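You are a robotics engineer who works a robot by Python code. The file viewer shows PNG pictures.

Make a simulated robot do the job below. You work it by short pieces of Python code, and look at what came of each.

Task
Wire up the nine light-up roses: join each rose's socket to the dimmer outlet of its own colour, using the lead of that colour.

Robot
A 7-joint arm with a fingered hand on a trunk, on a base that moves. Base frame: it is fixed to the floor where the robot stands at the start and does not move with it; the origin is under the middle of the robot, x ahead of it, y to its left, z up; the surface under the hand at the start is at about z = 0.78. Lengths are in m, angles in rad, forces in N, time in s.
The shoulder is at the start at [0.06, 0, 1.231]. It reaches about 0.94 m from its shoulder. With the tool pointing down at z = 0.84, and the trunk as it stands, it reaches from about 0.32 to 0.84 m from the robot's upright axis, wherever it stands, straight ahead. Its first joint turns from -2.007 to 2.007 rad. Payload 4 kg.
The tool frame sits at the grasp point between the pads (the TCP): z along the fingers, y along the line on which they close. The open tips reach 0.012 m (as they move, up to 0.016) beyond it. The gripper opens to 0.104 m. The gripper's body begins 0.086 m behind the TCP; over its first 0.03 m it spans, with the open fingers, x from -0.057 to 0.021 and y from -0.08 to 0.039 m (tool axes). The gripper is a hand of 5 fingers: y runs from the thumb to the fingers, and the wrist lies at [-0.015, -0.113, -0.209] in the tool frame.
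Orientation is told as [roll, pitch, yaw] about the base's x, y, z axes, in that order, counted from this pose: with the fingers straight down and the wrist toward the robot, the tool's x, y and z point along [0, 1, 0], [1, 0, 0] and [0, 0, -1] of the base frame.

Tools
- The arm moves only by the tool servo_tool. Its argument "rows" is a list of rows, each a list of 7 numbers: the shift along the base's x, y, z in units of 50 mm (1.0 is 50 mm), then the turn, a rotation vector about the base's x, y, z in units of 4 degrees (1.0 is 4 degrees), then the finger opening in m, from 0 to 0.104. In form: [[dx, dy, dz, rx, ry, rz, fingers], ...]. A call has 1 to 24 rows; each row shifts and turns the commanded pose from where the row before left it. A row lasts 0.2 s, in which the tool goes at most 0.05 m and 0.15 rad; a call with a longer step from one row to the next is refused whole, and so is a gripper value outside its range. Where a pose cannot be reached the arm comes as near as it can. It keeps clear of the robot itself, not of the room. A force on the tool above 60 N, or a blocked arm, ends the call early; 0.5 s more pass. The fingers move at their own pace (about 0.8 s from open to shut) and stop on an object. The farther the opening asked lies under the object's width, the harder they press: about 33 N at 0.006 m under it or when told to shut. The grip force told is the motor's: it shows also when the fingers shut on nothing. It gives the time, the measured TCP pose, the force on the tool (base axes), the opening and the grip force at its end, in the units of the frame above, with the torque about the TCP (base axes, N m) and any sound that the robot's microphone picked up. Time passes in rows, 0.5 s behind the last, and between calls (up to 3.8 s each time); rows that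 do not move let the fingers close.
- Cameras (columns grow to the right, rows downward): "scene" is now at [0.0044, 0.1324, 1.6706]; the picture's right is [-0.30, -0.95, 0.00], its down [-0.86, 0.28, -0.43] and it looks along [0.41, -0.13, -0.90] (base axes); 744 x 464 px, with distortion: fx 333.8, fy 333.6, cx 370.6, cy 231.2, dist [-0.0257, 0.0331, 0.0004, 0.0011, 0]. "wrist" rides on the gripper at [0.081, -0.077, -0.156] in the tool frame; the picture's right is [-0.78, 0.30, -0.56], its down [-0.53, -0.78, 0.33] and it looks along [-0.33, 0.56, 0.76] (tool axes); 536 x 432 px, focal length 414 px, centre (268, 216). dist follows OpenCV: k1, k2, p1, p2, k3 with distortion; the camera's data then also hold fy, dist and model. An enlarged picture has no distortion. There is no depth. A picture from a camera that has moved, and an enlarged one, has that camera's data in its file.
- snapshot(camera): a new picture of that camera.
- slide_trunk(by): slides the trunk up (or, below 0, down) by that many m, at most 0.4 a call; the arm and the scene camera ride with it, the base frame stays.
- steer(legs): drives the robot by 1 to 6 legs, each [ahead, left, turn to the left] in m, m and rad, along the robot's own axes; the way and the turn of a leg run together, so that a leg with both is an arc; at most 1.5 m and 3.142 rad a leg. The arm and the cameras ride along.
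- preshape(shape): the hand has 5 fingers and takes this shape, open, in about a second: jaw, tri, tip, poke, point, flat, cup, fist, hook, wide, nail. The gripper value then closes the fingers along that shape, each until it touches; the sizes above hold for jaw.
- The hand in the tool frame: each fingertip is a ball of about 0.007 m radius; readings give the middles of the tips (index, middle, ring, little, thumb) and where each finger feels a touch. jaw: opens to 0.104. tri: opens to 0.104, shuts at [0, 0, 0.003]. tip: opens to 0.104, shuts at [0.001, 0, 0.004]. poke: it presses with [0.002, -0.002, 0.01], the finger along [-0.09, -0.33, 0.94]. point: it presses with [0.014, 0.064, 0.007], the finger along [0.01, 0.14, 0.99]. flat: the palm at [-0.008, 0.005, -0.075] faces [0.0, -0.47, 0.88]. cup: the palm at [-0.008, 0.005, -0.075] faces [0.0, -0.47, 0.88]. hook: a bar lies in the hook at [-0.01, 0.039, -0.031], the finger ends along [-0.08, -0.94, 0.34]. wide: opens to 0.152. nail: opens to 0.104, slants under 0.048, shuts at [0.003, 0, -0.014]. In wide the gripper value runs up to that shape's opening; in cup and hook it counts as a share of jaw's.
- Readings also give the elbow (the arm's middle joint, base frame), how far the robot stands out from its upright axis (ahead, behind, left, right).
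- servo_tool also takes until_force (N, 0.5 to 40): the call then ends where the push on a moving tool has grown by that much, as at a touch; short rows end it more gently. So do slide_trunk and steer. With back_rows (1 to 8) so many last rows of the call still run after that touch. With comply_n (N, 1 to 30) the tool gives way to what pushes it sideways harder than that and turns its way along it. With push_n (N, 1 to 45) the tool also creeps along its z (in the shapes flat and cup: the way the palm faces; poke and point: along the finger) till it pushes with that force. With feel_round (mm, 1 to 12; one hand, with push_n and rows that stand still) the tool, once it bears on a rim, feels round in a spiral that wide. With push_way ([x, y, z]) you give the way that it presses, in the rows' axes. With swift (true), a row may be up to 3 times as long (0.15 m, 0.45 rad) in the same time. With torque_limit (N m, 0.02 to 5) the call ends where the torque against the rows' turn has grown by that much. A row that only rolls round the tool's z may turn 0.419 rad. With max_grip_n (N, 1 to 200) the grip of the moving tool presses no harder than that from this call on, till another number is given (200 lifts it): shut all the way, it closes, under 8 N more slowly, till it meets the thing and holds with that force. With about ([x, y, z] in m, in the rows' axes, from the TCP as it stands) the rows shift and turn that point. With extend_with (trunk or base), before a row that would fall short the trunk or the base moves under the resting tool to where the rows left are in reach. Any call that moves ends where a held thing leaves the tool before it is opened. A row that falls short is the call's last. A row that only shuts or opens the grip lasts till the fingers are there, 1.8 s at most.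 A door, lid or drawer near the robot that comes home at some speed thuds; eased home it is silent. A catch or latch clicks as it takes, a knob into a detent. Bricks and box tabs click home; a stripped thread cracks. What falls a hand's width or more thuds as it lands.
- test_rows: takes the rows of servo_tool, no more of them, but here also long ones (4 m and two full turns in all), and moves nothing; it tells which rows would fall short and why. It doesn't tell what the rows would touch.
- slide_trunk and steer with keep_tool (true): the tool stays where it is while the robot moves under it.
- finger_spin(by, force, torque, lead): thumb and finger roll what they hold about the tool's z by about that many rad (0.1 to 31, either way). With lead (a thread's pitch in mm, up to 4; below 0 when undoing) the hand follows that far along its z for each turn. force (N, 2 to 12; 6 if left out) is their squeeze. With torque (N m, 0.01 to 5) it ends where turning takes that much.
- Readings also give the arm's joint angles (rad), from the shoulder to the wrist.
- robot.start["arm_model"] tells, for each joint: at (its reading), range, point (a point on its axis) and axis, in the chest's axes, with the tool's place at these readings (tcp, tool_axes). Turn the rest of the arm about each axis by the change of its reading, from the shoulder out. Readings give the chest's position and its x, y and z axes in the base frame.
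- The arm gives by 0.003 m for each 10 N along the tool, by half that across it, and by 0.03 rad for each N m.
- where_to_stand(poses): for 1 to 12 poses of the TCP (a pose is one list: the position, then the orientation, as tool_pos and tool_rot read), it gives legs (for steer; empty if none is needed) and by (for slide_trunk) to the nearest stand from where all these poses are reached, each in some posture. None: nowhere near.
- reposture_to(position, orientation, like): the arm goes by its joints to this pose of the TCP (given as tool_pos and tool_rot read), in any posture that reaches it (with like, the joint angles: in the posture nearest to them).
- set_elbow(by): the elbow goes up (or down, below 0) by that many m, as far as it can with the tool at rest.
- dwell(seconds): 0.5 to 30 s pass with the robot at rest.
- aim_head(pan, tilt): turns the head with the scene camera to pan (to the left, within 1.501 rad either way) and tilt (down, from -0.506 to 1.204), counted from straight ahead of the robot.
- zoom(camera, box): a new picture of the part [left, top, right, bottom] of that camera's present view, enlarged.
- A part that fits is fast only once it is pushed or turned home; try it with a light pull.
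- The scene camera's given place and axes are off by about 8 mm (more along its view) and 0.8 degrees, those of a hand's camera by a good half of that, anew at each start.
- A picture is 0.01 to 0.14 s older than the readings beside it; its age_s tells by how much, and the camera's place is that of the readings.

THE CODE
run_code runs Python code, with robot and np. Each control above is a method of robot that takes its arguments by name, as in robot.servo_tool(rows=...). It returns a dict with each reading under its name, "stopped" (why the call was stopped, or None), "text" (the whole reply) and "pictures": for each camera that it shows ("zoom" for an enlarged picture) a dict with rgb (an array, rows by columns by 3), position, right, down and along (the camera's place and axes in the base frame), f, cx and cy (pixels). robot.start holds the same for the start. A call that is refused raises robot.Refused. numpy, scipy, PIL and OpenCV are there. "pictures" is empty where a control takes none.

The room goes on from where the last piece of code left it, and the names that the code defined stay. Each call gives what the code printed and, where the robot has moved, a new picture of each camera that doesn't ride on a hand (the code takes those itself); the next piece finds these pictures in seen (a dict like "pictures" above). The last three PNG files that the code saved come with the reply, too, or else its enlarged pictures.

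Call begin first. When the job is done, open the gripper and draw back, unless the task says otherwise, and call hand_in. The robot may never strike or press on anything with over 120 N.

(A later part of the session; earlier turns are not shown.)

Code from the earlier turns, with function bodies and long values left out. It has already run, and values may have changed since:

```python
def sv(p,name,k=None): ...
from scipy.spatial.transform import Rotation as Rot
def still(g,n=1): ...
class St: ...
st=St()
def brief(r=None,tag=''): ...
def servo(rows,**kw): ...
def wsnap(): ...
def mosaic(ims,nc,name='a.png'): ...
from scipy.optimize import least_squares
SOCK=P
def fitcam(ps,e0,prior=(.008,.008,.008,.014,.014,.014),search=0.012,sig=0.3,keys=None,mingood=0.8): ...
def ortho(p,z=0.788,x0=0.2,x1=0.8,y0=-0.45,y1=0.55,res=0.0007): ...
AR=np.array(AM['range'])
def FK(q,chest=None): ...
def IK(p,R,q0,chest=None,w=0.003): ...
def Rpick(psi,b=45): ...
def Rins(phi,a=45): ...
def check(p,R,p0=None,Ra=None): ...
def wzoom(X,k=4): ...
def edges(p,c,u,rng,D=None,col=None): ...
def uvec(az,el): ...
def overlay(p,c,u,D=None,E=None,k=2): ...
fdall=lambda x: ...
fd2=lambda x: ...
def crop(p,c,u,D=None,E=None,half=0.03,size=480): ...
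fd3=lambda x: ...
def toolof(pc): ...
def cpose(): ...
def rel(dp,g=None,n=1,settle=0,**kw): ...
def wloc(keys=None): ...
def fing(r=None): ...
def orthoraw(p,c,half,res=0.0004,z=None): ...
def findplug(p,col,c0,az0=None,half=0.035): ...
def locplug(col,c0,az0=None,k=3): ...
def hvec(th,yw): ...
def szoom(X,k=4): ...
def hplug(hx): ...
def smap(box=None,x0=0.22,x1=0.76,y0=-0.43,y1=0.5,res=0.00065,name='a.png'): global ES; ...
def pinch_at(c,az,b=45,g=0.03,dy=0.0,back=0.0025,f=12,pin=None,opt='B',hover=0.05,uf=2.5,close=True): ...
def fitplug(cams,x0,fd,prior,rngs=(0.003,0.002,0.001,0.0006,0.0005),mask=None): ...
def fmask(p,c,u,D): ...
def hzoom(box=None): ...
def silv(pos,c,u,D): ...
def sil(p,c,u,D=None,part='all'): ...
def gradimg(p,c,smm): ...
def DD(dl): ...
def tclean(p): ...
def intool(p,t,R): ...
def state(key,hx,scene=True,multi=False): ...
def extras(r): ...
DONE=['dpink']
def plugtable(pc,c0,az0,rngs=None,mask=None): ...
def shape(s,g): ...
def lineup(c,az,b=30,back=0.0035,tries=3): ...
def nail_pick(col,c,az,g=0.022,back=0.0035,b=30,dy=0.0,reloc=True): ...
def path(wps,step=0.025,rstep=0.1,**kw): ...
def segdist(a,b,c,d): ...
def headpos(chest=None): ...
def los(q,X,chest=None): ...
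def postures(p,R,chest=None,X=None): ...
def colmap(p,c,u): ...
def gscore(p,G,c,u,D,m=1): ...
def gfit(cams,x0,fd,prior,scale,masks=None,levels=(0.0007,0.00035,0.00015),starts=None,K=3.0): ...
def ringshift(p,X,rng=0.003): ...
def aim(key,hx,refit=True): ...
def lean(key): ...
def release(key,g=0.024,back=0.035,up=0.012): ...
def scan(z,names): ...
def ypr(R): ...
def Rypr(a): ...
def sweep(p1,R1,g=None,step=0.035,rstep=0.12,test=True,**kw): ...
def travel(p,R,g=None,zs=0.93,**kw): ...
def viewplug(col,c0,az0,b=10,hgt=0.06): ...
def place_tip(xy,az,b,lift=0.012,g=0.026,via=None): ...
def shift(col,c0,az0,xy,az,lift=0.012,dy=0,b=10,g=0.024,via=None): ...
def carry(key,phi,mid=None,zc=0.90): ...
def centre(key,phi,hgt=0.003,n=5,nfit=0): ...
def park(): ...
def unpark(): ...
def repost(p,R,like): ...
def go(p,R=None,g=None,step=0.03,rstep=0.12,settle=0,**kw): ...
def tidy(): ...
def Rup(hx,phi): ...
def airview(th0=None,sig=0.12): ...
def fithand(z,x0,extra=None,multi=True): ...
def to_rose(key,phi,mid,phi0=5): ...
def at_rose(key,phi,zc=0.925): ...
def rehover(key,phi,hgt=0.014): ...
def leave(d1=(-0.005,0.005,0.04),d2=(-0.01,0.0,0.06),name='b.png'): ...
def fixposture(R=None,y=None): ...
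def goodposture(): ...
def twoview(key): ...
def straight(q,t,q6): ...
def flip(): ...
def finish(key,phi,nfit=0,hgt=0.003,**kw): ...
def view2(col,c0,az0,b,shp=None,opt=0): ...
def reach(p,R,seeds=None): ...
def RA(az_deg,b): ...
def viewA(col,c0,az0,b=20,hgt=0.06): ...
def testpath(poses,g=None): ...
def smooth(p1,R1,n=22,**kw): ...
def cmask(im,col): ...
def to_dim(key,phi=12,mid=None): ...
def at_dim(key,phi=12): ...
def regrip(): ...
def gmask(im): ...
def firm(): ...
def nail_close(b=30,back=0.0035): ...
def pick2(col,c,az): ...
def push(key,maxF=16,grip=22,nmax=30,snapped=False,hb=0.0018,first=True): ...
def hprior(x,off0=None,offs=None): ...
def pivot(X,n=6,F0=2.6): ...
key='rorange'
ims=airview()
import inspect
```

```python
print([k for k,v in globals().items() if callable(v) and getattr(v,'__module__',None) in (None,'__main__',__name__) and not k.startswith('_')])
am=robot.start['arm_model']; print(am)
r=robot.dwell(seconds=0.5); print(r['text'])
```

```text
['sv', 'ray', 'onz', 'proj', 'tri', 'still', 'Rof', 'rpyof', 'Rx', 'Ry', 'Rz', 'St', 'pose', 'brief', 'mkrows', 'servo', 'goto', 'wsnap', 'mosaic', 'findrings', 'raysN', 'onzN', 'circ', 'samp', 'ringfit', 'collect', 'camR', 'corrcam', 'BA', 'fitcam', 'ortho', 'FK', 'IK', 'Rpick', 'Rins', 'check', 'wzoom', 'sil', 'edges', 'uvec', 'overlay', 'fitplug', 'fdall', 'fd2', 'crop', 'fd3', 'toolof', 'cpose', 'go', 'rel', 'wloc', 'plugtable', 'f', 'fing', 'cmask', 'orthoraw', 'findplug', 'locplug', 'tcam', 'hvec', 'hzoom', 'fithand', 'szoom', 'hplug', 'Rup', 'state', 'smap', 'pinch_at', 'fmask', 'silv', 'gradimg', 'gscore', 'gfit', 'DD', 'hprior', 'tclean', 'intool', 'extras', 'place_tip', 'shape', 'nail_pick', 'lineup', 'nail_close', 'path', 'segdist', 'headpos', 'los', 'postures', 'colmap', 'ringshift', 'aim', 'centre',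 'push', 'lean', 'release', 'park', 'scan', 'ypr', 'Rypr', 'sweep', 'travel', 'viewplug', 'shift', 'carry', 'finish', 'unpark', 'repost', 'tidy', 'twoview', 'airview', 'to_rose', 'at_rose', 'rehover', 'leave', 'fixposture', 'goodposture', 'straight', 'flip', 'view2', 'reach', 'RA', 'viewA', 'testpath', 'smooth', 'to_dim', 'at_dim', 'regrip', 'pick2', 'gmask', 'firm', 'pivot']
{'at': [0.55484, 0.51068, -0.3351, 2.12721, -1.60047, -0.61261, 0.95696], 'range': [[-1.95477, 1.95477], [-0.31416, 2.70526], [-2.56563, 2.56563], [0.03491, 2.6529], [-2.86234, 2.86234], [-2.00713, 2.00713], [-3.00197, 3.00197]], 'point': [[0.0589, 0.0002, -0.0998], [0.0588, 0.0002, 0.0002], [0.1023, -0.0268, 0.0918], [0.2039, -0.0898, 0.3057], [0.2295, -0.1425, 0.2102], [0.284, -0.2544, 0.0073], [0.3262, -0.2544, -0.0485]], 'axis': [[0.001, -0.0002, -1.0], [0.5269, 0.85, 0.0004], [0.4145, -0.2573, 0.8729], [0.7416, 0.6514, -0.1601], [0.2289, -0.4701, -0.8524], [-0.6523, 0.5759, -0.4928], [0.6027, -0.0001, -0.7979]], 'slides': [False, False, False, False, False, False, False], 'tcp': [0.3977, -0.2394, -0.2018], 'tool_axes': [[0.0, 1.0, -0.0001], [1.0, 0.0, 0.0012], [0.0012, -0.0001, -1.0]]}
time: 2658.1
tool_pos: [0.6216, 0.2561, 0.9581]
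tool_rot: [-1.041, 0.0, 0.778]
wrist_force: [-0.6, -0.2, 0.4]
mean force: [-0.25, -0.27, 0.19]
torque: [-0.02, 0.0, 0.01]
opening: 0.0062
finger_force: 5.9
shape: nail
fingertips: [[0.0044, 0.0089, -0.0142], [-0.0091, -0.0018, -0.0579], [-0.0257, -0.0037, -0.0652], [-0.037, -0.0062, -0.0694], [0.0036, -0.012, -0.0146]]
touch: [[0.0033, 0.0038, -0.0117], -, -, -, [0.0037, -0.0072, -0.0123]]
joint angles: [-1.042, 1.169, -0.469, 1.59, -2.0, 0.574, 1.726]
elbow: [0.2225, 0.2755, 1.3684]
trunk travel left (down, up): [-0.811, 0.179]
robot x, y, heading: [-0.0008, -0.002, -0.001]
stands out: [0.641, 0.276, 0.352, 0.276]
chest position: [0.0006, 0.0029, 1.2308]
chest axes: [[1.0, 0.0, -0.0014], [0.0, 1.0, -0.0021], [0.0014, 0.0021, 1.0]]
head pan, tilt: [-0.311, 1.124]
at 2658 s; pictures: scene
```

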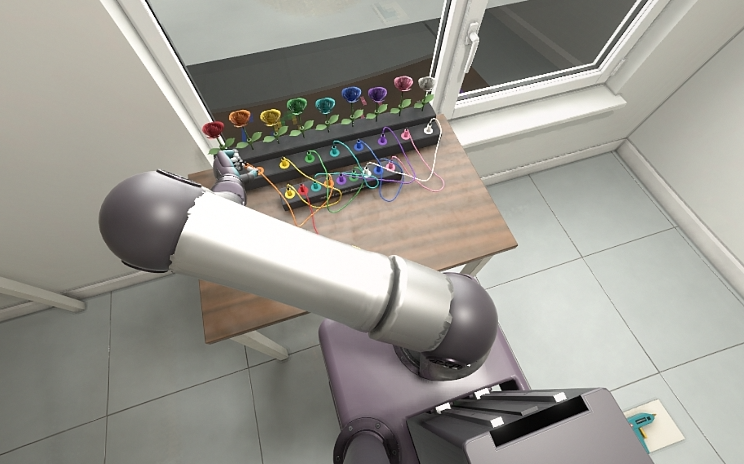

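```python
q=np.array(st.r['joint angles'])
Tt=np.array([0.55,0.25,0.98])
def wq(q,t,q5,q6,Rn,q3=None):
    def f(x):
        qq=np.r_[x[:4],q5,q6,x[4]];a,b,_=FK(qq)
        return np.r_[(a-t)*100,0.3*Rot.from_matrix(b@Rn.T).as_rotvec(),1.0*(x[2]-(q[2] if q3 is None else q3))]
    s=least_squares(f,np.r_[q[:4],q[6]],bounds=(AR[[0,1,2,3,6],0]+0.01,AR[[0,1,2,3,6],1]-0.01));x=s.x
    return np.r_[x[:4],q5,q6,x[4]]
qq=q.copy()
for q5,q6 in [(-2,0.57),(-1.6,0.4),(-1.2,0.25),(-1.0,0.1),(-1.0,-0.1),(-0.8,-0.25),(-0.4,-0.35),(0,-0.45),(0.4,-0.5)]:
    qq=wq(qq,Tt,q5,q6,Rins(50,60));a,b,P=FK(qq)
    print(qq.round(2),np.round(ypr(b),0),'wrist',P[5].round(3),'elbow',P[3].round(3),'plug',(b@hplug(st.hx)[1]).round(2))
print(np.round(ypr(Rins(45,60)),0),np.round(ypr(Rins(73,60)),0))
for o in postures(np.array([0.70,0.256,0.87]),Rins(73,60)): print(o[0].round(2),o[1].round(2))
```

```text
[-1.16  1.03 -0.47  1.81 -2.    0.57  1.72] [ 46.   4. -58.] wrist [0.355 0.293 1.111] elbow [0.179 0.277 1.413] plug [-0.14 -0.03 -0.99]
[-1.13  0.98 -0.48  1.74 -1.6   0.4   1.27] [ 44.  12. -53.] wrist [0.382 0.307 1.139] elbow [0.184 0.266 1.425] plug [-0.3  -0.04 -0.95]
[-1.08  0.94 -0.5   1.7  -1.2   0.25  0.81] [ 47.  17. -45.] wrist [0.406 0.299 1.164] elbow [0.192 0.253 1.437] plug [-0.44 -0.02 -0.9 ]
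[-1.04  0.91 -0.52  1.73 -1.    0.1   0.55] [ 52.  17. -40.] wrist [0.417 0.277 1.176] elbow [0.198 0.241 1.447] plug [-0.5  -0.   -0.87]
[-1.    0.88 -0.54  1.78 -1.   -0.1   0.47] [ 60.  14. -35.] wrist [0.424 0.245 1.183] elbow [0.205 0.229 1.455] plug [-0.53  0.02 -0.84]
[-0.98  0.87 -0.55  1.83 -0.8  -0.25  0.22] [ 64.  10. -34.] wrist [0.423 0.222 1.18 ] elbow [0.209 0.224 1.457] plug [-0.52  0.03 -0.85]
[-1.01  0.89 -0.57  1.89 -0.4  -0.35 -0.16] [ 65.   7. -38.] wrist [0.406 0.216 1.167] elbow [0.204 0.232 1.452] plug [-0.45  0.05 -0.89]
[-1.07  0.93 -0.58  1.93  0.   -0.45 -0.48] [ 62.   4. -44.] wrist [0.383 0.221 1.148] elbow [0.194 0.249 1.441] plug [-0.33  0.06 -0.94]
[-1.15  0.99 -0.58  1.93  0.4  -0.5  -0.77] [ 58.   2. -51.] wrist [0.364 0.241 1.129] elbow [0.178 0.269 1.424] plug [-0.22  0.04 -0.97]
[ 45.  -0. -60.] [ 73.   0. -60.]
[-1.18  2.37 -1.8   1.38  0.07 -0.66  0.98] [0.15 0.23 0.98]
[-1.21  2.14 -1.5   1.38  0.09 -0.67  0.6 ] [0.16 0.28 1.04]
[-1.14  1.88 -1.2   1.38  0.09 -0.7   0.18] [0.2  0.31 1.13]
[-1.01  1.64 -0.9   1.38  0.07 -0.72 -0.23] [0.25 0.3  1.21]
[-0.83  1.48 -0.6   1.38  0.05 -0.73 -0.59] [0.29 0.26 1.26]
[-0.63  1.38 -0.3   1.38  0.02 -0.74 -0.92] [0.34 0.21 1.3 ]
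[-0.42  1.35 -0.    1.38 -0.   -0.75 -1.23] [0.37 0.14 1.31]
[-0.2   1.38  0.3   1.38 -0.03 -0.74 -1.55] [0.4  0.07 1.3 ]
[-0.    1.48  0.6   1.38 -0.06 -0.73 -1.88] [0.41 0.   1.26]
[ 0.17  1.64  0.9   1.38 -0.08 -0.72 -2.24] [ 0.4  -0.06  1.21]
[ 0.31  1.88  1.2   1.38 -0.09 -0.69 -2.65] [ 0.38 -0.1   1.13]
at 2658 s; pictures: none, as the robot has not moved
```

```python
sweep(Tt,Rins(45,60),step=0.02,rstep=0.08);brief()
def wstep(q5,q6,Rn=None,t=None):
    q=np.array(st.r['joint angles']);t=Tt if t is None else t
    qq=wq(q,t,q5,q6,Rins(50,60) if Rn is None else Rn);a,b,P=FK(qq)
    a0,b0,_=FK(q);p0,R0=cpose()
    Rg=b@b0.T@R0
    r=go(t,Rg,step=0.01,rstep=0.04)
    print('want',qq.round(2),'got',st.r['joint angles'],np.round(ypr(Rg),0),r['stopped'],st.r['opening'])
for q5,q6 in [(-1.7,0.45),(-1.4,0.33),(-1.15,0.22),(-1.0,0.1),(-1.0,-0.08),(-1.0,-0.22)]:
    wstep(q5,q6)
brief()
```

```text
t 2659.4 p [0.5501, 0.2493, 0.9812] rot [-1.047, -0.003, 0.786] F [-0.5, -0.3, -0.1] op 0.0062 gf 5.7 q [-1.154, 1.042, -0.438, 1.827, -2.026, 0.684, 1.801] 
want [-1.11  0.98 -0.45  1.75 -1.7   0.45  1.36] got [-1.108, 0.974, -0.438, 1.756, -1.707, 0.461, 1.36] [ 44.  11. -54.] None 0.0062
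want [-1.07  0.94 -0.45  1.71 -1.4   0.33  1.01] got [-1.012, 0.918, -0.37, 1.721, -1.48, 0.38, 1.052] [ 45.  15. -48.] None 0.0062
want [-0.96  0.88 -0.39  1.71 -1.15  0.22  0.65] got [-0.86, 0.855, -0.248, 1.71, -1.33, 0.305, 0.764] [ 50.  18. -40.] None 0.0062
want [-0.8   0.82 -0.27  1.73 -1.    0.1   0.35] got [-0.707, 0.801, -0.143, 1.735, -1.29, 0.164, 0.583] [ 59.  17. -33.] None 0.0062
want [-0.63  0.78 -0.16  1.78 -1.   -0.08  0.19] got [-0.761, 0.798, -0.316, 1.784, -1.288, -0.145, 0.562] [ 67.  12. -28.] None 0.0062
want [-0.76  0.8  -0.33  1.81 -1.   -0.22  0.25] got [-0.853, 0.826, -0.457, 1.82, -1.073, -0.295, 0.387] [ 69.   9. -29.] None 0.0062
 t 2668.0 p [0.5489, 0.2495, 0.9796] rot [-0.502, 0.158, 1.202] F [0.5, -0.3, -0.2] op 0.0062 gf 6.0 q [-0.853, 0.826, -0.457, 1.82, -1.073, -0.295, 0.387]
at 2668 s; pictures: scene
```

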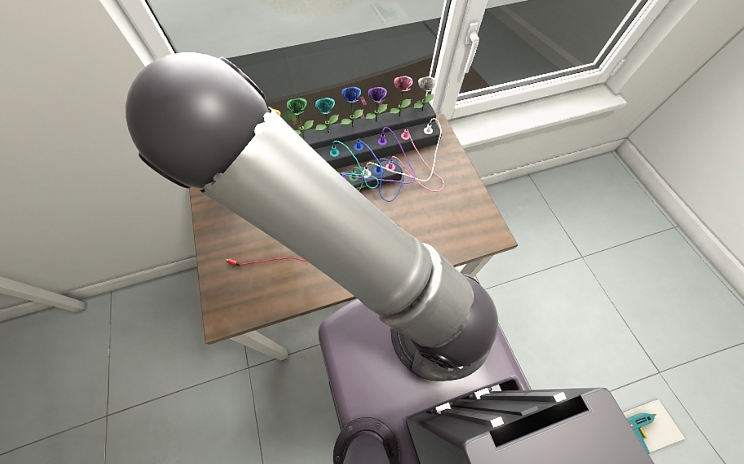

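```python
for q5,q6 in [(-0.7,-0.38),(-0.3,-0.45),(0.1,-0.55)]:
    wstep(q5,q6,Rn=Rins(70,60))
sweep([0.57,0.256,0.97],Rins(70,60),step=0.02,rstep=0.06);brief();fing()
print(testpath([([0.635,SOCK[key][1],0.96],Rins(73,60)),([0.70,SOCK[key][1],0.90],Rins(73,60)),([0.70,SOCK[key][1],0.86],Rins(73,60))]))
hx,im=fithand(hzoom(),st.hx);print(st.hx,hx)
mosaic([im],1,'a.png');sv(wsnap()[0]['rgb'],'b.png',1)
```

```text
want [-0.87  0.84 -0.46  1.88 -0.7  -0.38 -0.2 ] got [-1.038, 0.916, -0.668, 1.881, -0.813, -0.475, 0.045] [ 78.  11. -38.] None 0.0062
want [-1.12  0.96 -0.67  1.92 -0.3  -0.45 -0.34] got [-1.243, 1.044, -0.826, 1.925, -0.45, -0.49, -0.075] [ 71.  11. -46.] None 0.0061
want [-1.34  1.15 -0.83  1.95  0.1  -0.55 -0.42] got [-1.447, 1.262, -0.965, 1.963, -0.054, -0.55, -0.129] [ 65.   7. -56.] None 0.0061
 t 2674.3 p [0.5696, 0.2559, 0.9674] rot [-1.047, -0.003, 1.219] F [-0.1, 0.5, 0.1] op 0.0061 gf 6.3 q [-1.421, 1.417, -0.981, 1.936, 0.091, -0.766, -0.124] 
op 0.0061 gf 6.3 idx [0.0044, 0.0089, -0.0142] th [0.0036, -0.012, -0.0146] touch [[0.0015, 0.0043, -0.0118], None, None, None, [0.0037, -0.007, -0.0124]]
every row is in reach
fingertips at the last pose, as now bent (base frame): [[0.689, 0.268, 0.864], [0.655, 0.267, 0.897], [0.656, 0.264, 0.914], [0.657, 0.262, 0.927], [0.682, 0.248, 0.865]]
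inhand c [  6.3  -1.9 -10.2] th 26.7 yw -1.6 dl -0.3 tip [26.1 -2.5 -0.2] score 39.8 prior [-1.4  0.7 -0.3 -0.3 -2. ]
[ 0.006  -0.0014 -0.0102  0.4755 -0.0448 -0.0001] [ 0.0063 -0.0019 -0.0102  0.4661 -0.0272 -0.0003]
Traceback (most recent call last):
  File "code213", line 6, in <module>
    mosaic([im],1,'a.png');sv(wsnap()[0]['rgb'],'b.png',1)
                           ~~^^^^^^^^^^^^^^^^^^^^^^^^^^^^^
  File "code2", line 5, in sv
    im=p['rgb']
       ~^^^^^^^
IndexError: only integers, slices (`:`), ellipsis (`...`), numpy.newaxis (`None`) and integer or boolean arrays are valid indices
at 2674 s; pictures: scene, a.png
```

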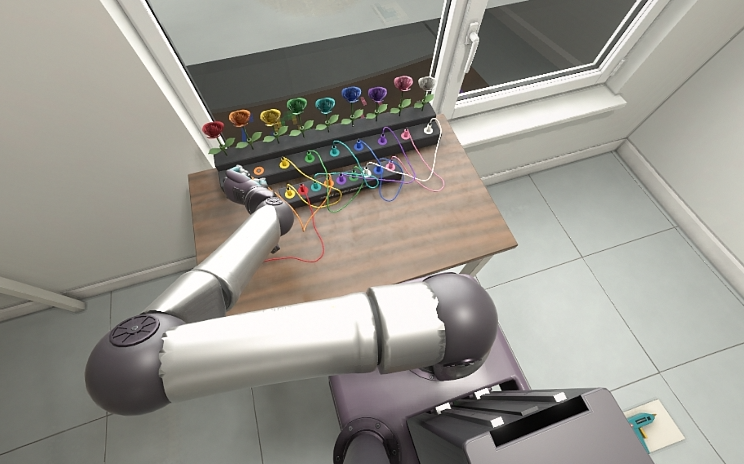

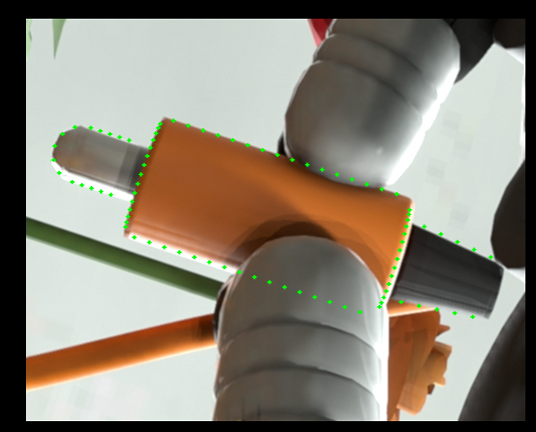

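```python
ims=airview();mosaic(ims if isinstance(ims,list) else [ims],2,'b.png')
ims=at_rose(key,73,zc=0.96);brief();mosaic(ims,3,'a.png')
```

```text
inhand c [  6.7  -2.4 -10.9] th 24.6 yw -2.7 dl -0.27 tip [26.9 -3.5 -1.7] score 45.9 prior [-2.  -0.5 -0.5 -0.4 -1.8]
rings 2 10
op 0.0061 gf 5.7 idx [0.0044, 0.0089, -0.0142] th [0.0036, -0.012, -0.0146] touch [[0.0029, 0.0036, -0.0119], None, None, None, [0.0027, -0.0071, -0.0116]]
 t 2682.3 p [0.7128, 0.2533, 0.8672] rot [-1.118, -0.044, 1.279] F [-0.05, 0.39, -0.22] op 0.0061 gf 5.7 q [-1.035, 1.768, -0.991, 1.323, 0.243, -0.75, -0.222] 
inhand c [ 6.2 -1.9 -9.8] th 24.0 yw -2.1 dl -0.17 tip [26.5 -2.7 -0.8] score 38.1 prior [-1.2  1.7 -0.4 -0.3 -1.1]
tip-socket mm [ 2.2  0.5 12.2] axis [-0.031  0.017 -0.999] ringshift mm [0.4 2. ] q 0.4
 t 2682.3 p [0.7128, 0.2533, 0.8672] rot [-1.118, -0.044, 1.279] F [-0.05, 0.39, -0.22] op 0.0061 gf 5.7 q [-1.035, 1.768, -0.991, 1.323, 0.243, -0.75, -0.222]
at 2682 s; pictures: scene, b.png, a.png
```

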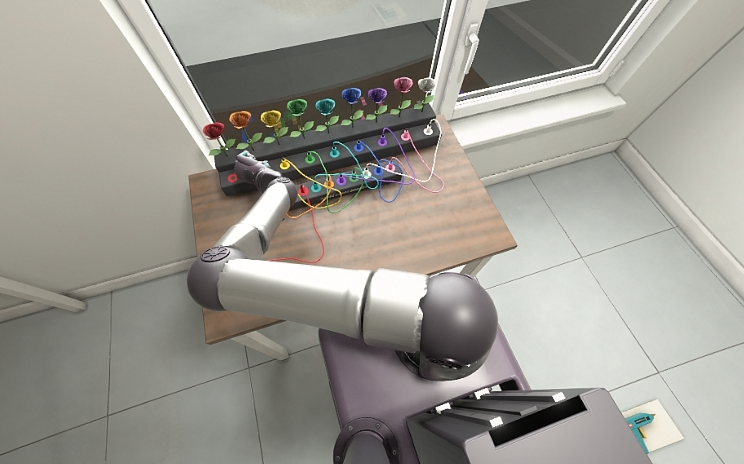

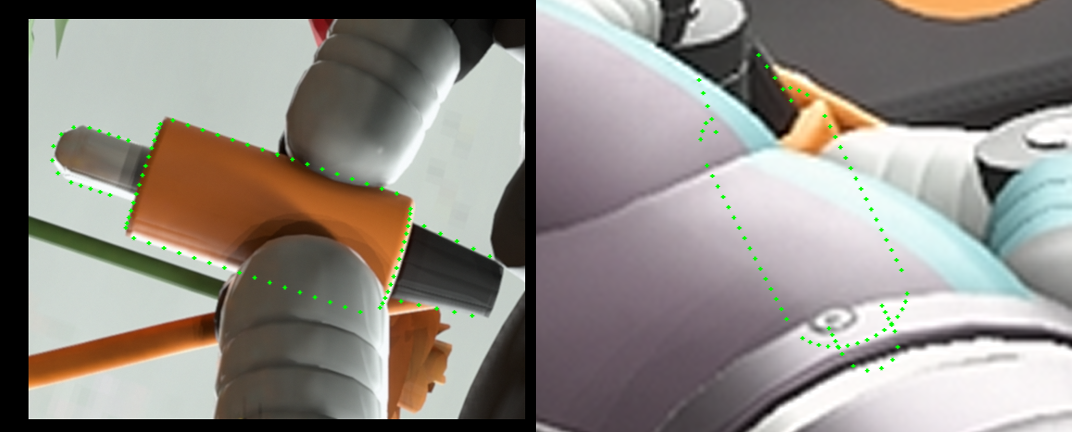

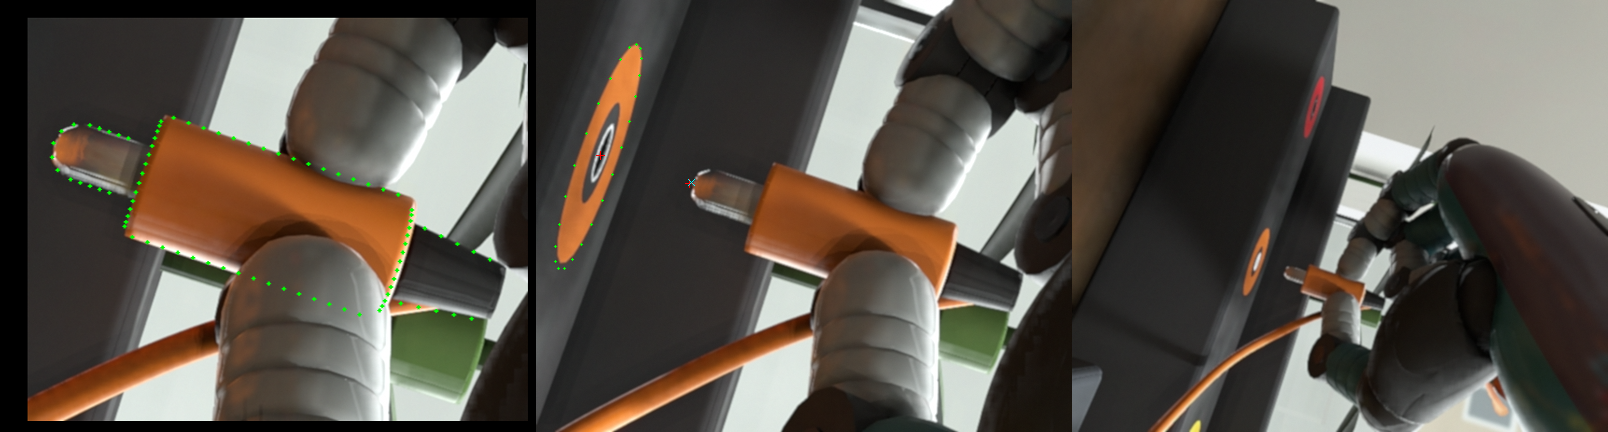

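```python
st.hx=np.array([0.0063,-0.0019,-0.0102,0.470,-0.03,-0.0002]);st.th0=0.470;st.thsig=0.01
st.hx,im=fithand(hzoom(),st.hx)
X=SOCK[key];R=Rup(st.hx,73);tip,u=hplug(st.hx)
sweep(X+[0,0,0.010]-R@tip,R,step=0.008,rstep=0.05,until_force=5);servo(still(0,2));fing()
st.hx,im=fithand(hzoom(),st.hx)
st.hx,t,R,err,ims=aim(key,st.hx,refit=False)
mosaic([im]+ims,2,'a.png');sv(szoom(X+[0,0,0.02],6),'b.png',1)
```

```text
inhand c [ 6.2 -1.9 -9.9] th 26.3 yw -1.3 dl -0.17 tip [26.1 -2.4 -0.1] score 37.0 prior [-1.3  1.3 -0.2 -1.1 -1.1]
op 0.0061 gf 5.9 idx [0.0044, 0.0089, -0.0142] th [0.0036, -0.012, -0.0146] touch [[0.002, 0.0039, -0.0118], None, None, None, [0.003, -0.0075, -0.0127]]
inhand c [ 6.2 -1.9 -9.9] th 26.3 yw -1.2 dl -0.18 tip [26.1 -2.3 -0.1] score 36.5 prior [-1.3  1.2 -0.2 -1.1 -1.2]
tip-socket mm [-1.4  2.   9.3] axis [ 0.007  0.002 -1.   ] ringshift mm [0.9 0.1] q 0.41
at 2683 s; pictures: scene, a.png, b.png
```

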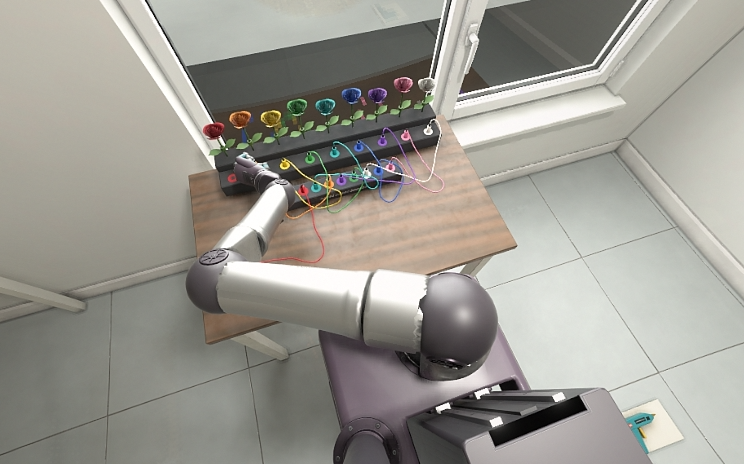

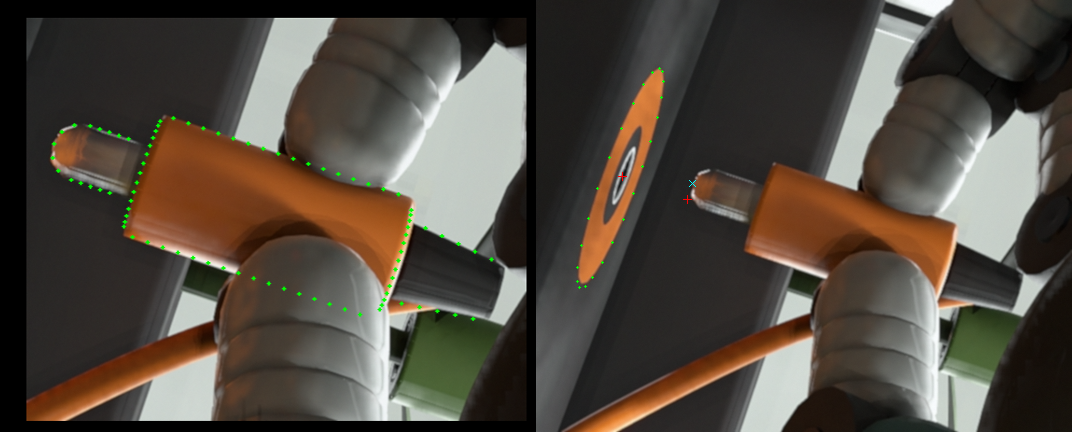

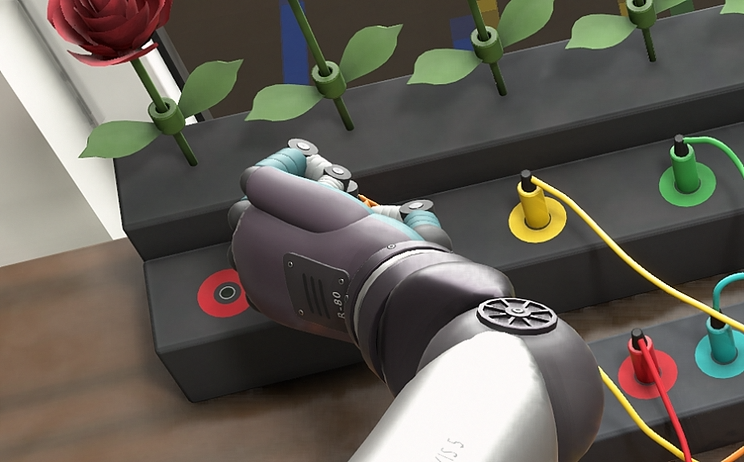

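```python
sn,ims=finish(key,73,hgt=0.004,back=0.025,up=0.025);print(sn,DONE[-2:]);brief();mosaic(ims,3,'a.png')
```

```text
tip-socket mm [-1.4  2.   9.3] axis [ 0.007  0.002 -1.   ] ringshift mm [0.9 0.1] q 0.42
tip-socket mm [-0.5  0.2  5. ] axis [-0.004  0.005 -1.   ] ringshift mm [0.8 0.4] q 0.41
-2.0:(0.4 0.6 0.1 g6) -3.4:(0.3 -0.2 -0.2 g6) -3.6:(-0.2 0.1 -0.2 g6) -5.4:(-0.1 0.1 1.0 g6) -5.6:(0.7 -0.1 1.4 g6) -7.1:(-0.3 0.3 2.6 g6) -7.4:(0.1 0.2 3.0 g14) -7.5:(-0.1 0.4 3.7 g14) -8.1:(0.7 -0.1 4.3 g14) -8.5:(0.1 0.5 4.9 g15) -9.3:(-0.1 -0.0 5.5 g14) -9.7:(0.2 -0.1 6.5 g22) -10.6:(-0.3 -0.6 7.8 g22) -11.0:(0.0 0.2 9.4 g22) -12.2:(-0.1 0.6 8.9 g22) -13.2:(0.4 -0.6 7.7 g22) -13.7:(0.2 0.3 8.6 g22) -15.1:(0.9 0.1 7.7 g22)*snap -15.4:(0.6 -0.4 8.5 g22) -15.5:(-0.5 -1.5 11.4 g22)
op 0.0045 gf 22.4 idx [0.004, 0.0078, -0.0134] th [0.0, -0.0118, -0.0159] touch [[0.0006, 0.004, -0.0103], None, None, None, [0.0008, -0.0071, -0.0108]]
pull [6.04, 3.66, 3.42, 1.68, -1.71]
withdrawn None None
True ['ryellow', 'rorange']
 t 2707.7 p [0.6852, 0.2618, 0.8672] rot [-1.108, -0.024, 1.278] F [0.3, 0.0, 0.2] op 0.025 gf 0.0 q [-1.1, 1.723, -0.948, 1.417, 0.239, -0.763, -0.25]
at 2708 s; pictures: scene, a.png
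```

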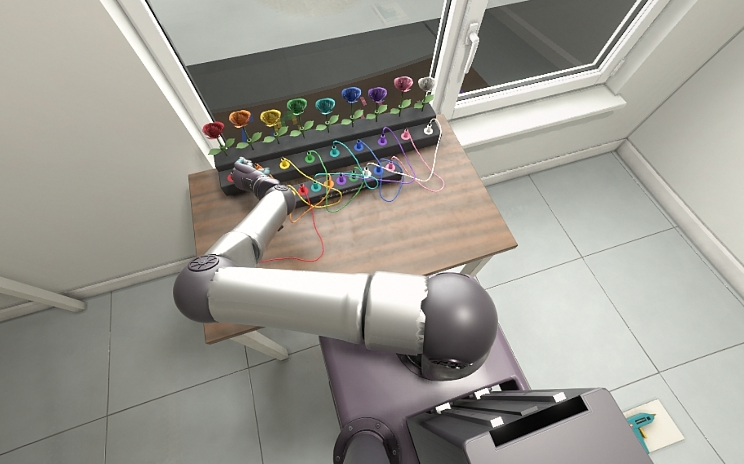

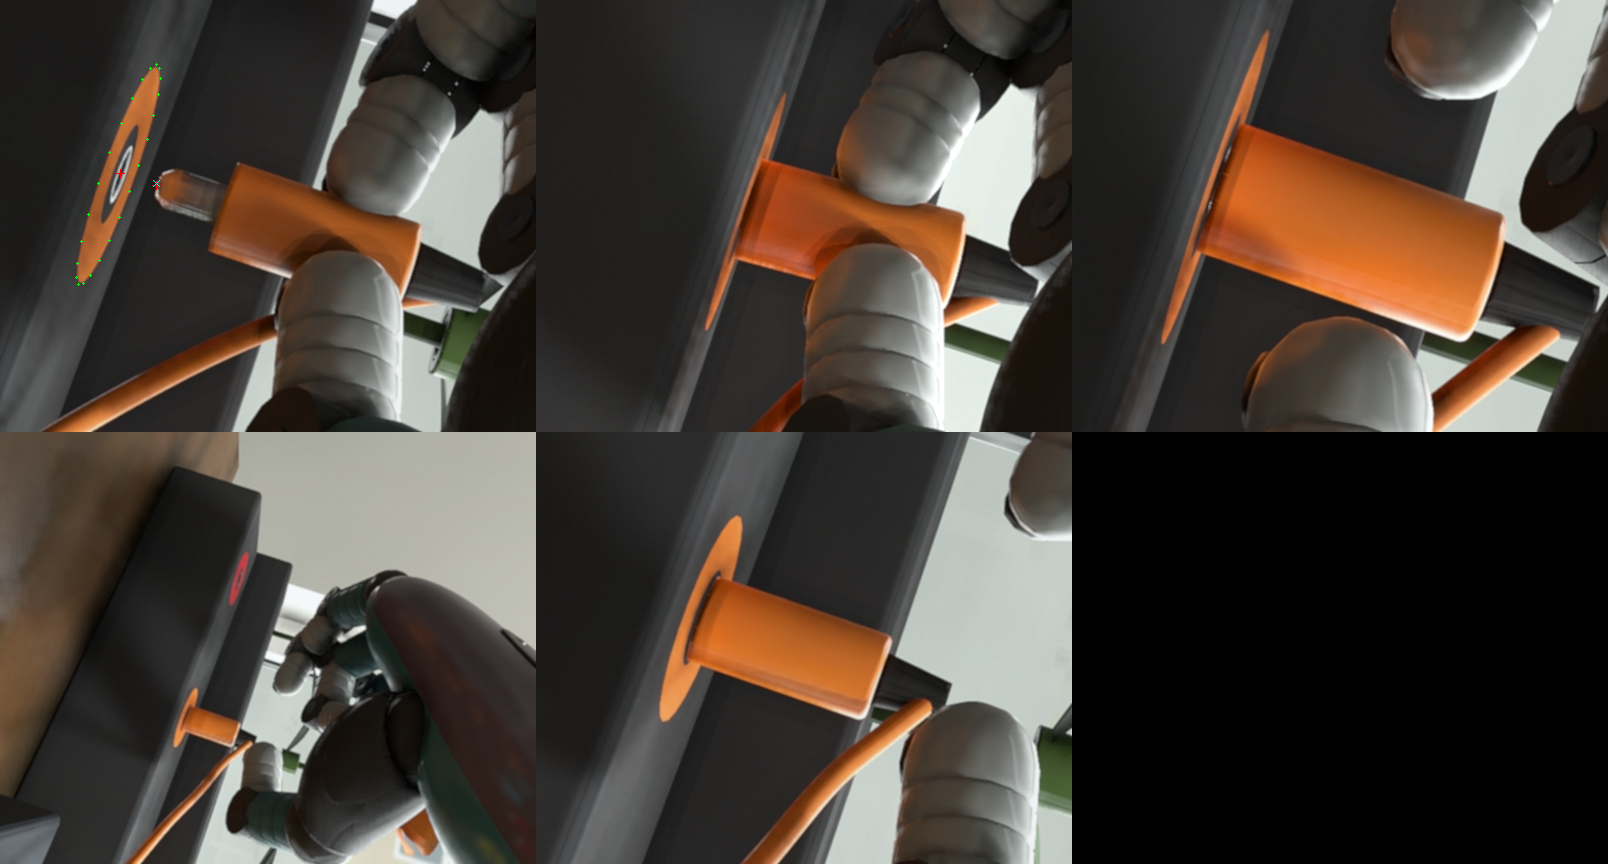

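```python
if leave(d1=(-0.008,0.008,0.03),d2=(-0.02,0.005,0.08)):
    sweep([0.5,0.12,1.02],Rins(20,30));goodposture();park();z=smap();sv(z,'c.png',2)
brief()
```

```text
None None
None None
 t 2722.7 p [0.2197, -0.4513, 0.9994] rot [-0.001, -0.002, -0.696] F [-0.43, -0.28, -0.23] op 0.0247 gf 0.1 q [1.173, 0.688, -0.29, 1.948, -1.494, -0.557, 0.993]
at 2723 s; pictures: scene, b.png, a.png, c.png
```

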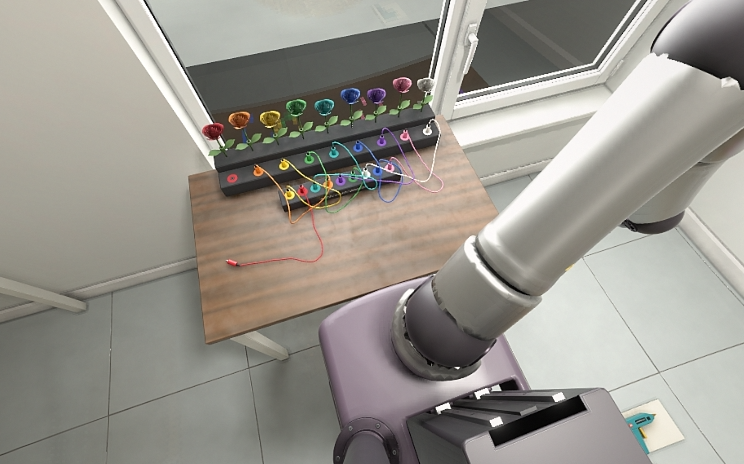

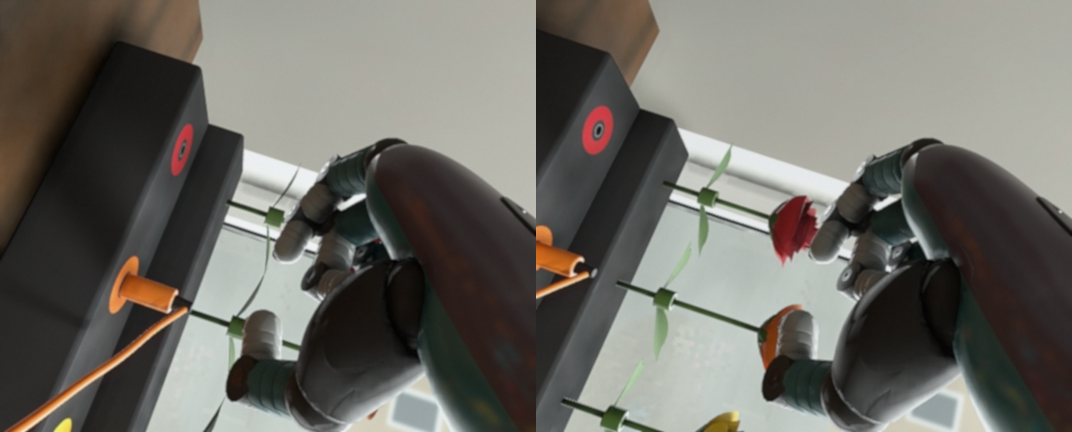

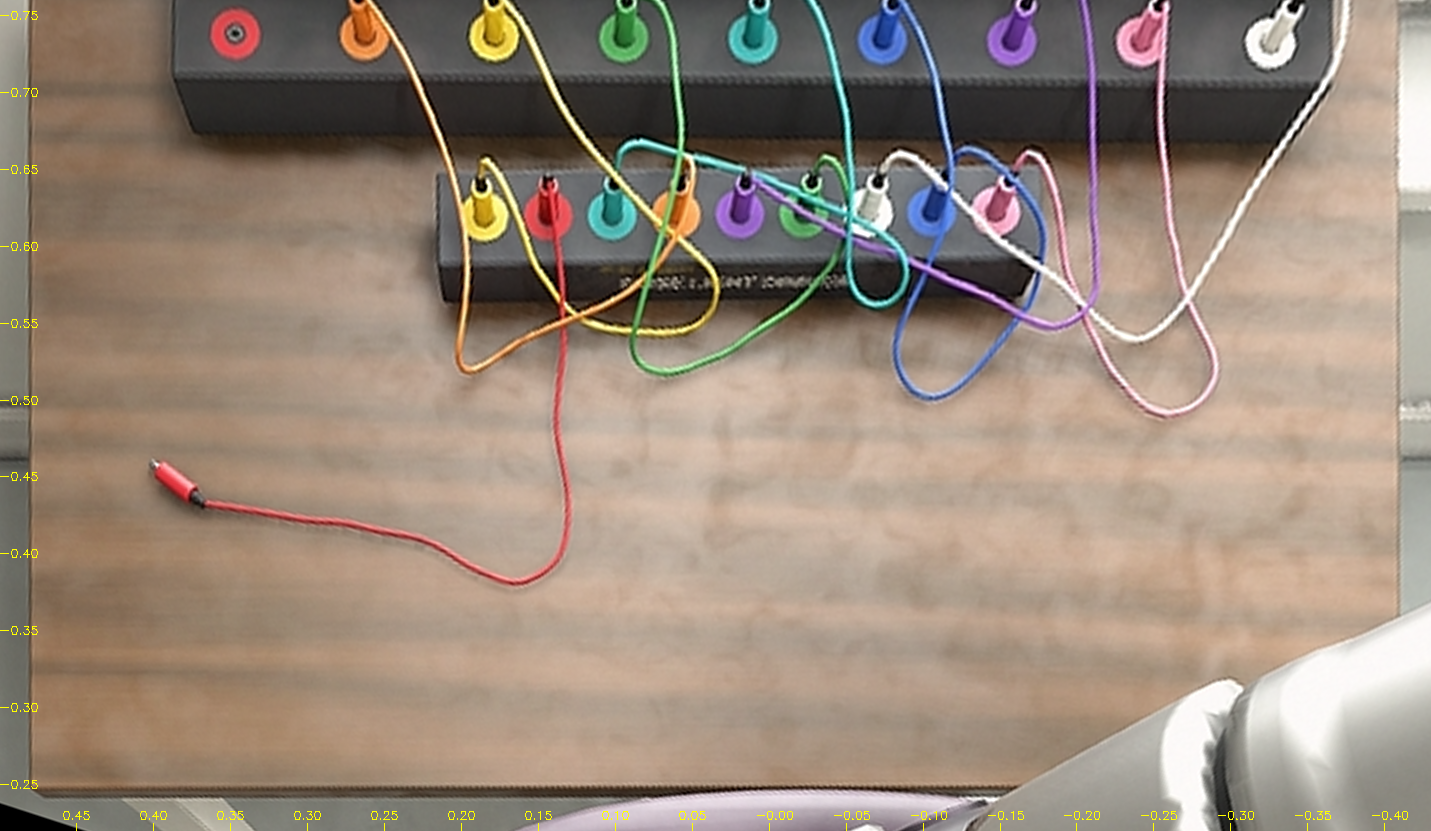

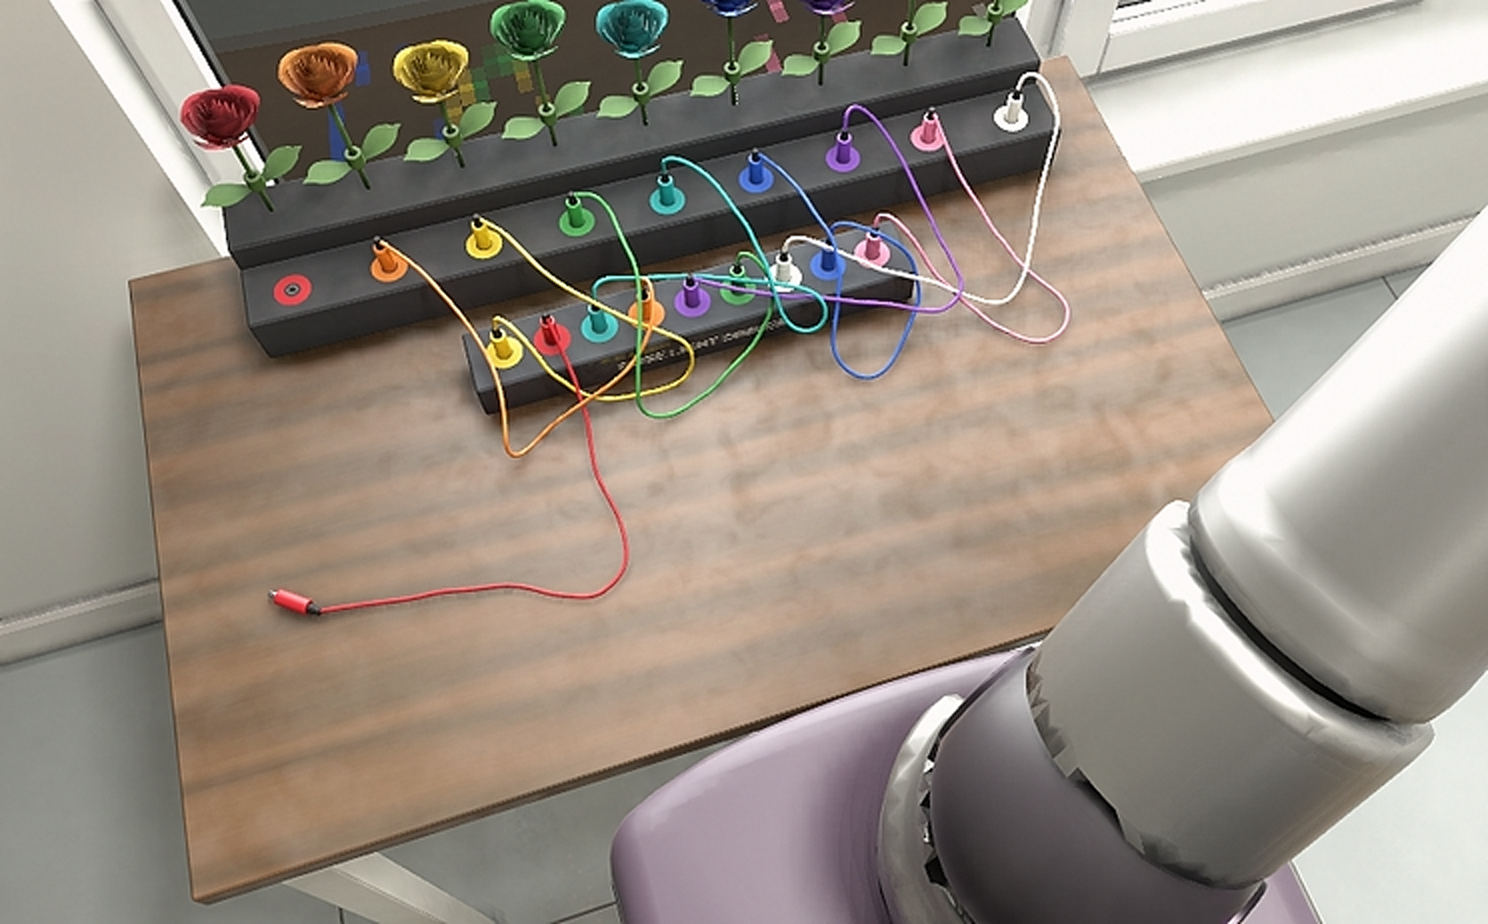

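```python
key='rred';st.col='red'
unpark();goodposture()
c,az,im=view2('red',[0.446,0.385],47,30,'nail');print(c,np.degrees(az));mosaic([im] if not isinstance(im,list) else im,2,'a.png')
```

```text
plug red [0.4457 0.3846 0.7876] az 52.5 inl 53.6 seed [0.4465 0.3846] 51.5 area 304 rings 2
 t 2732.4 p [0.4206, 0.382, 0.8479] rot [0.524, -0.004, -0.752] F [0.08, 0.02, 0.2] op 0.0407 gf 0.0 q [-1.187, 1.211, -0.124, 1.67, 1.597, -0.663, 0.4] 
[0.4457 0.3846 0.7876] 52.519216509185355
at 2732 s; pictures: scene, a.png
```

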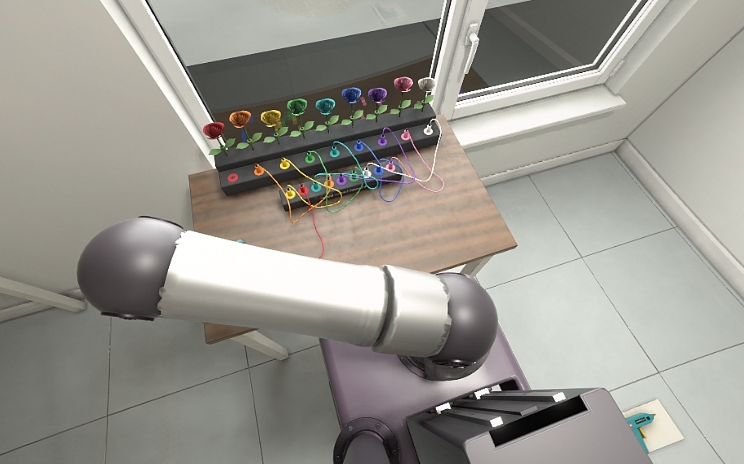

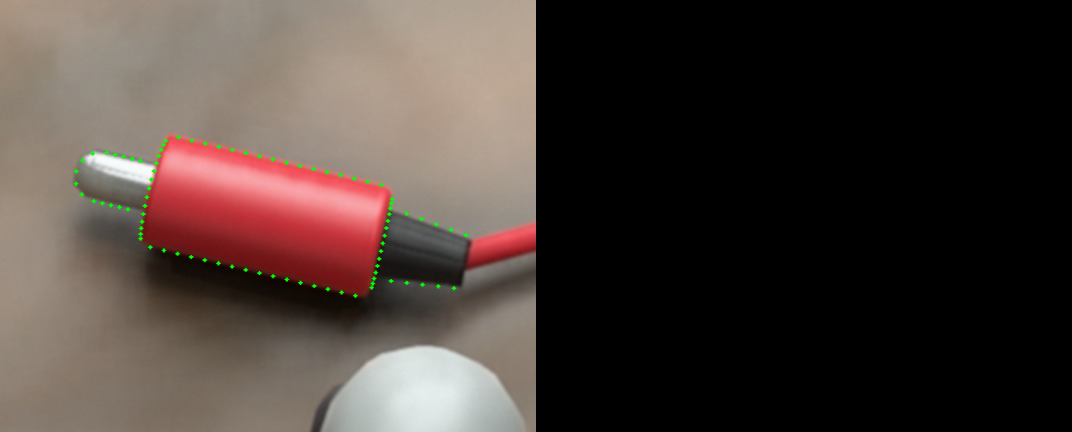

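```python
ok,ims=pick2('red',c,az);mosaic(ims,3,'a.png')
```

```text
down at [ 0.9158 -2.2279  1.5062] []
op 0.0207 gf 0.1 idx [0.0034, 0.0186, -0.0133] th [0.0021, -0.0182, -0.0151] touch [None, None, None, None, [-0.0014, -0.0204, -0.0076]]
lineup: along 1.3 left 2.5 yaw 0.1 score 61.6
lineup: along -1.2 left 0.7 yaw -0.4 score 60.1
op 0.0056 gf 3.2 idx [0.0043, 0.009, -0.0132] th [0.0021, -0.0135, -0.0153] touch [[0.0031, 0.0046, -0.0116], None, None, None, [0.002, -0.0083, -0.0135]]
inhand c [  3.4  -2.  -11.3] th 29.4 yw -5.5 dl 0.02 tip [22.6 -4.1 -0.5] score 47.6 prior [-0.4  0.2 -1.  -0.5  0.1]
weak grip, again
 t 2747.6 p [0.4478, 0.3867, 0.7748] rot [0.527, -0.009, -0.655] F [-0.2, 0.4, 1.3] op 0.005 gf 4.1 q [-1.154, 1.419, -0.169, 1.506, 1.408, -0.595, 0.511] STOP stopped in row 7: the force on the tool changed by as much as was asked; the commanded pose now lies on the row's line, as far along as the tool got
op 0.0188 gf 0.0 idx [0.0027, 0.0157, -0.0141] th [0.0027, -0.0168, -0.0151] touch None
op 0.0067 gf 7.6 idx [0.0039, 0.0091, -0.0144] th [0.0015, -0.0132, -0.0146] touch [[0.0018, 0.0039, -0.0117], None, None, None, [0.0033, -0.0069, -0.0126]]
inhand c [  3.2  -1.6 -11.2] th 29.1 yw -6.4 dl 0.04 tip [22.4 -4.1 -0.5] score 47.7 prior [-0.1  0.6 -1.1 -0.8  0.3]
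True
 t 2754.3 p [0.4485, 0.3878, 0.7966] rot [0.525, -0.005, -0.654] F [0.6, -0.2, 0.4] op 0.0067 gf 7.6 q [-1.15, 1.36, -0.168, 1.555, 1.412, -0.595, 0.49]
at 2754 s; pictures: scene, a.png
```

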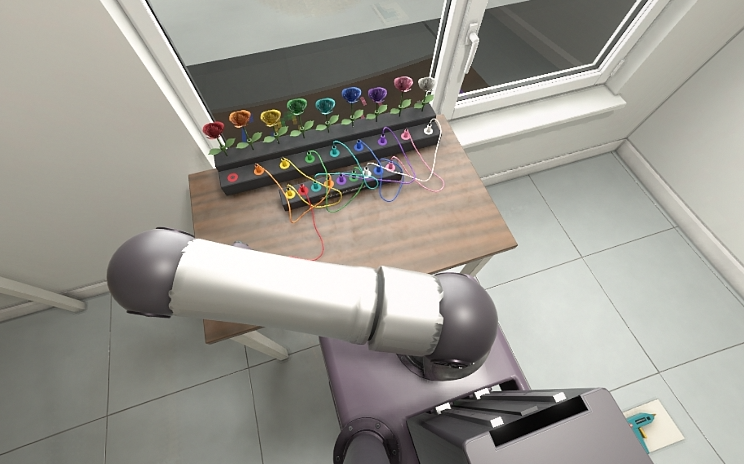

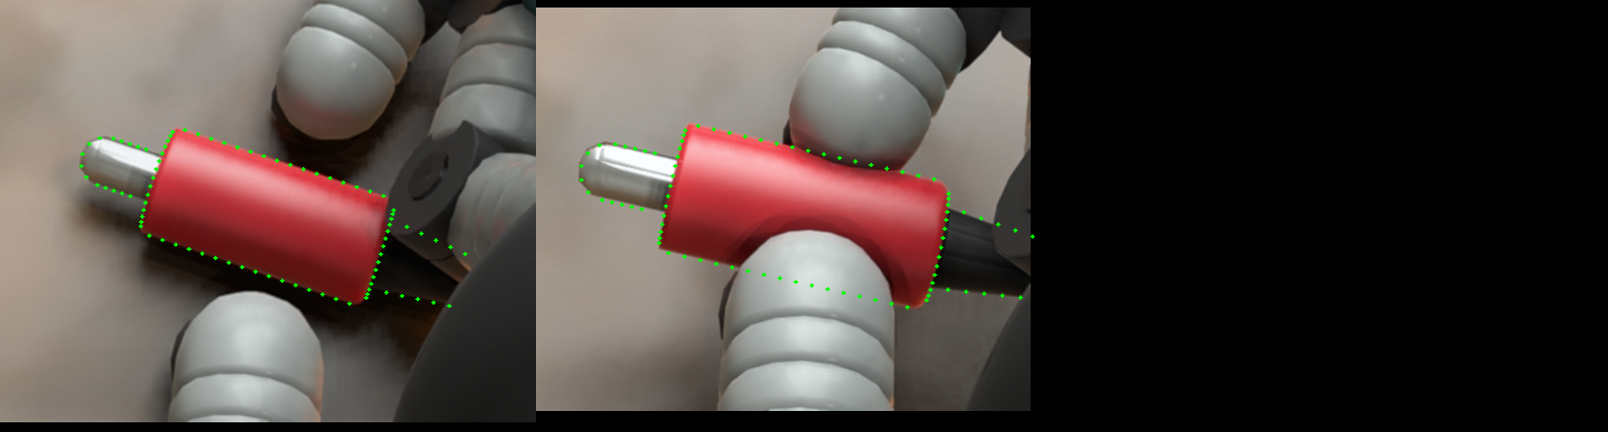

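```python
t,R=cpose()
sweep([0.46,0.36,0.93],R,step=0.015);brief()
q=np.array(st.r['joint angles'])
Pv=np.array([0.53,0.30,0.94])
qg,e=IK(Pv,Rins(15,60),[-1.06,1.25,-0.24,1.38,1.9,-1.04,-1.8]);print(qg.round(2),e)
for s in np.linspace(0,1,7):
    a,b,P=FK(q+(qg-q)*s);print(a.round(3),np.round(ypr(b)),P[5].round(3),(b@hplug(st.hx)[1]).round(2))
```

```text
t 2756.7 p [0.4584, 0.3596, 0.9317] rot [0.528, -0.007, -0.655] F [0.4, -0.5, -0.3] op 0.0067 gf 7.8 q [-1.133, 0.976, -0.211, 1.829, 1.466, -0.543, 0.316] 
[-1.06  1.26 -0.19  1.26  1.96 -1.12 -1.94] 1.7220285771131345e-05
[0.458 0.361 0.932] [-37.  -0.  30.] [0.294 0.337 1.105] [0.52 0.86 0.02]
[0.48  0.361 0.93 ] [-28. -11.  20.] [0.309 0.356 1.096] [ 0.39  0.9  -0.18]
[0.5   0.355 0.928] [-18. -19.   5.] [0.324 0.374 1.088] [ 0.3   0.86 -0.42]
[0.515 0.343 0.928] [ -6. -22. -12.] [0.338 0.392 1.08 ] [ 0.22  0.73 -0.65]
[0.525 0.329 0.93 ] [  4. -19. -30.] [0.351 0.408 1.072] [ 0.13  0.52 -0.84]
[0.53  0.314 0.934] [ 11. -11. -46.] [0.363 0.424 1.065] [ 0.03  0.26 -0.96]
[0.53 0.3  0.94] [ 15.  -0. -60.] [0.375 0.438 1.058] [-0.11 -0.01 -0.99]
at 2757 s; pictures: scene
```

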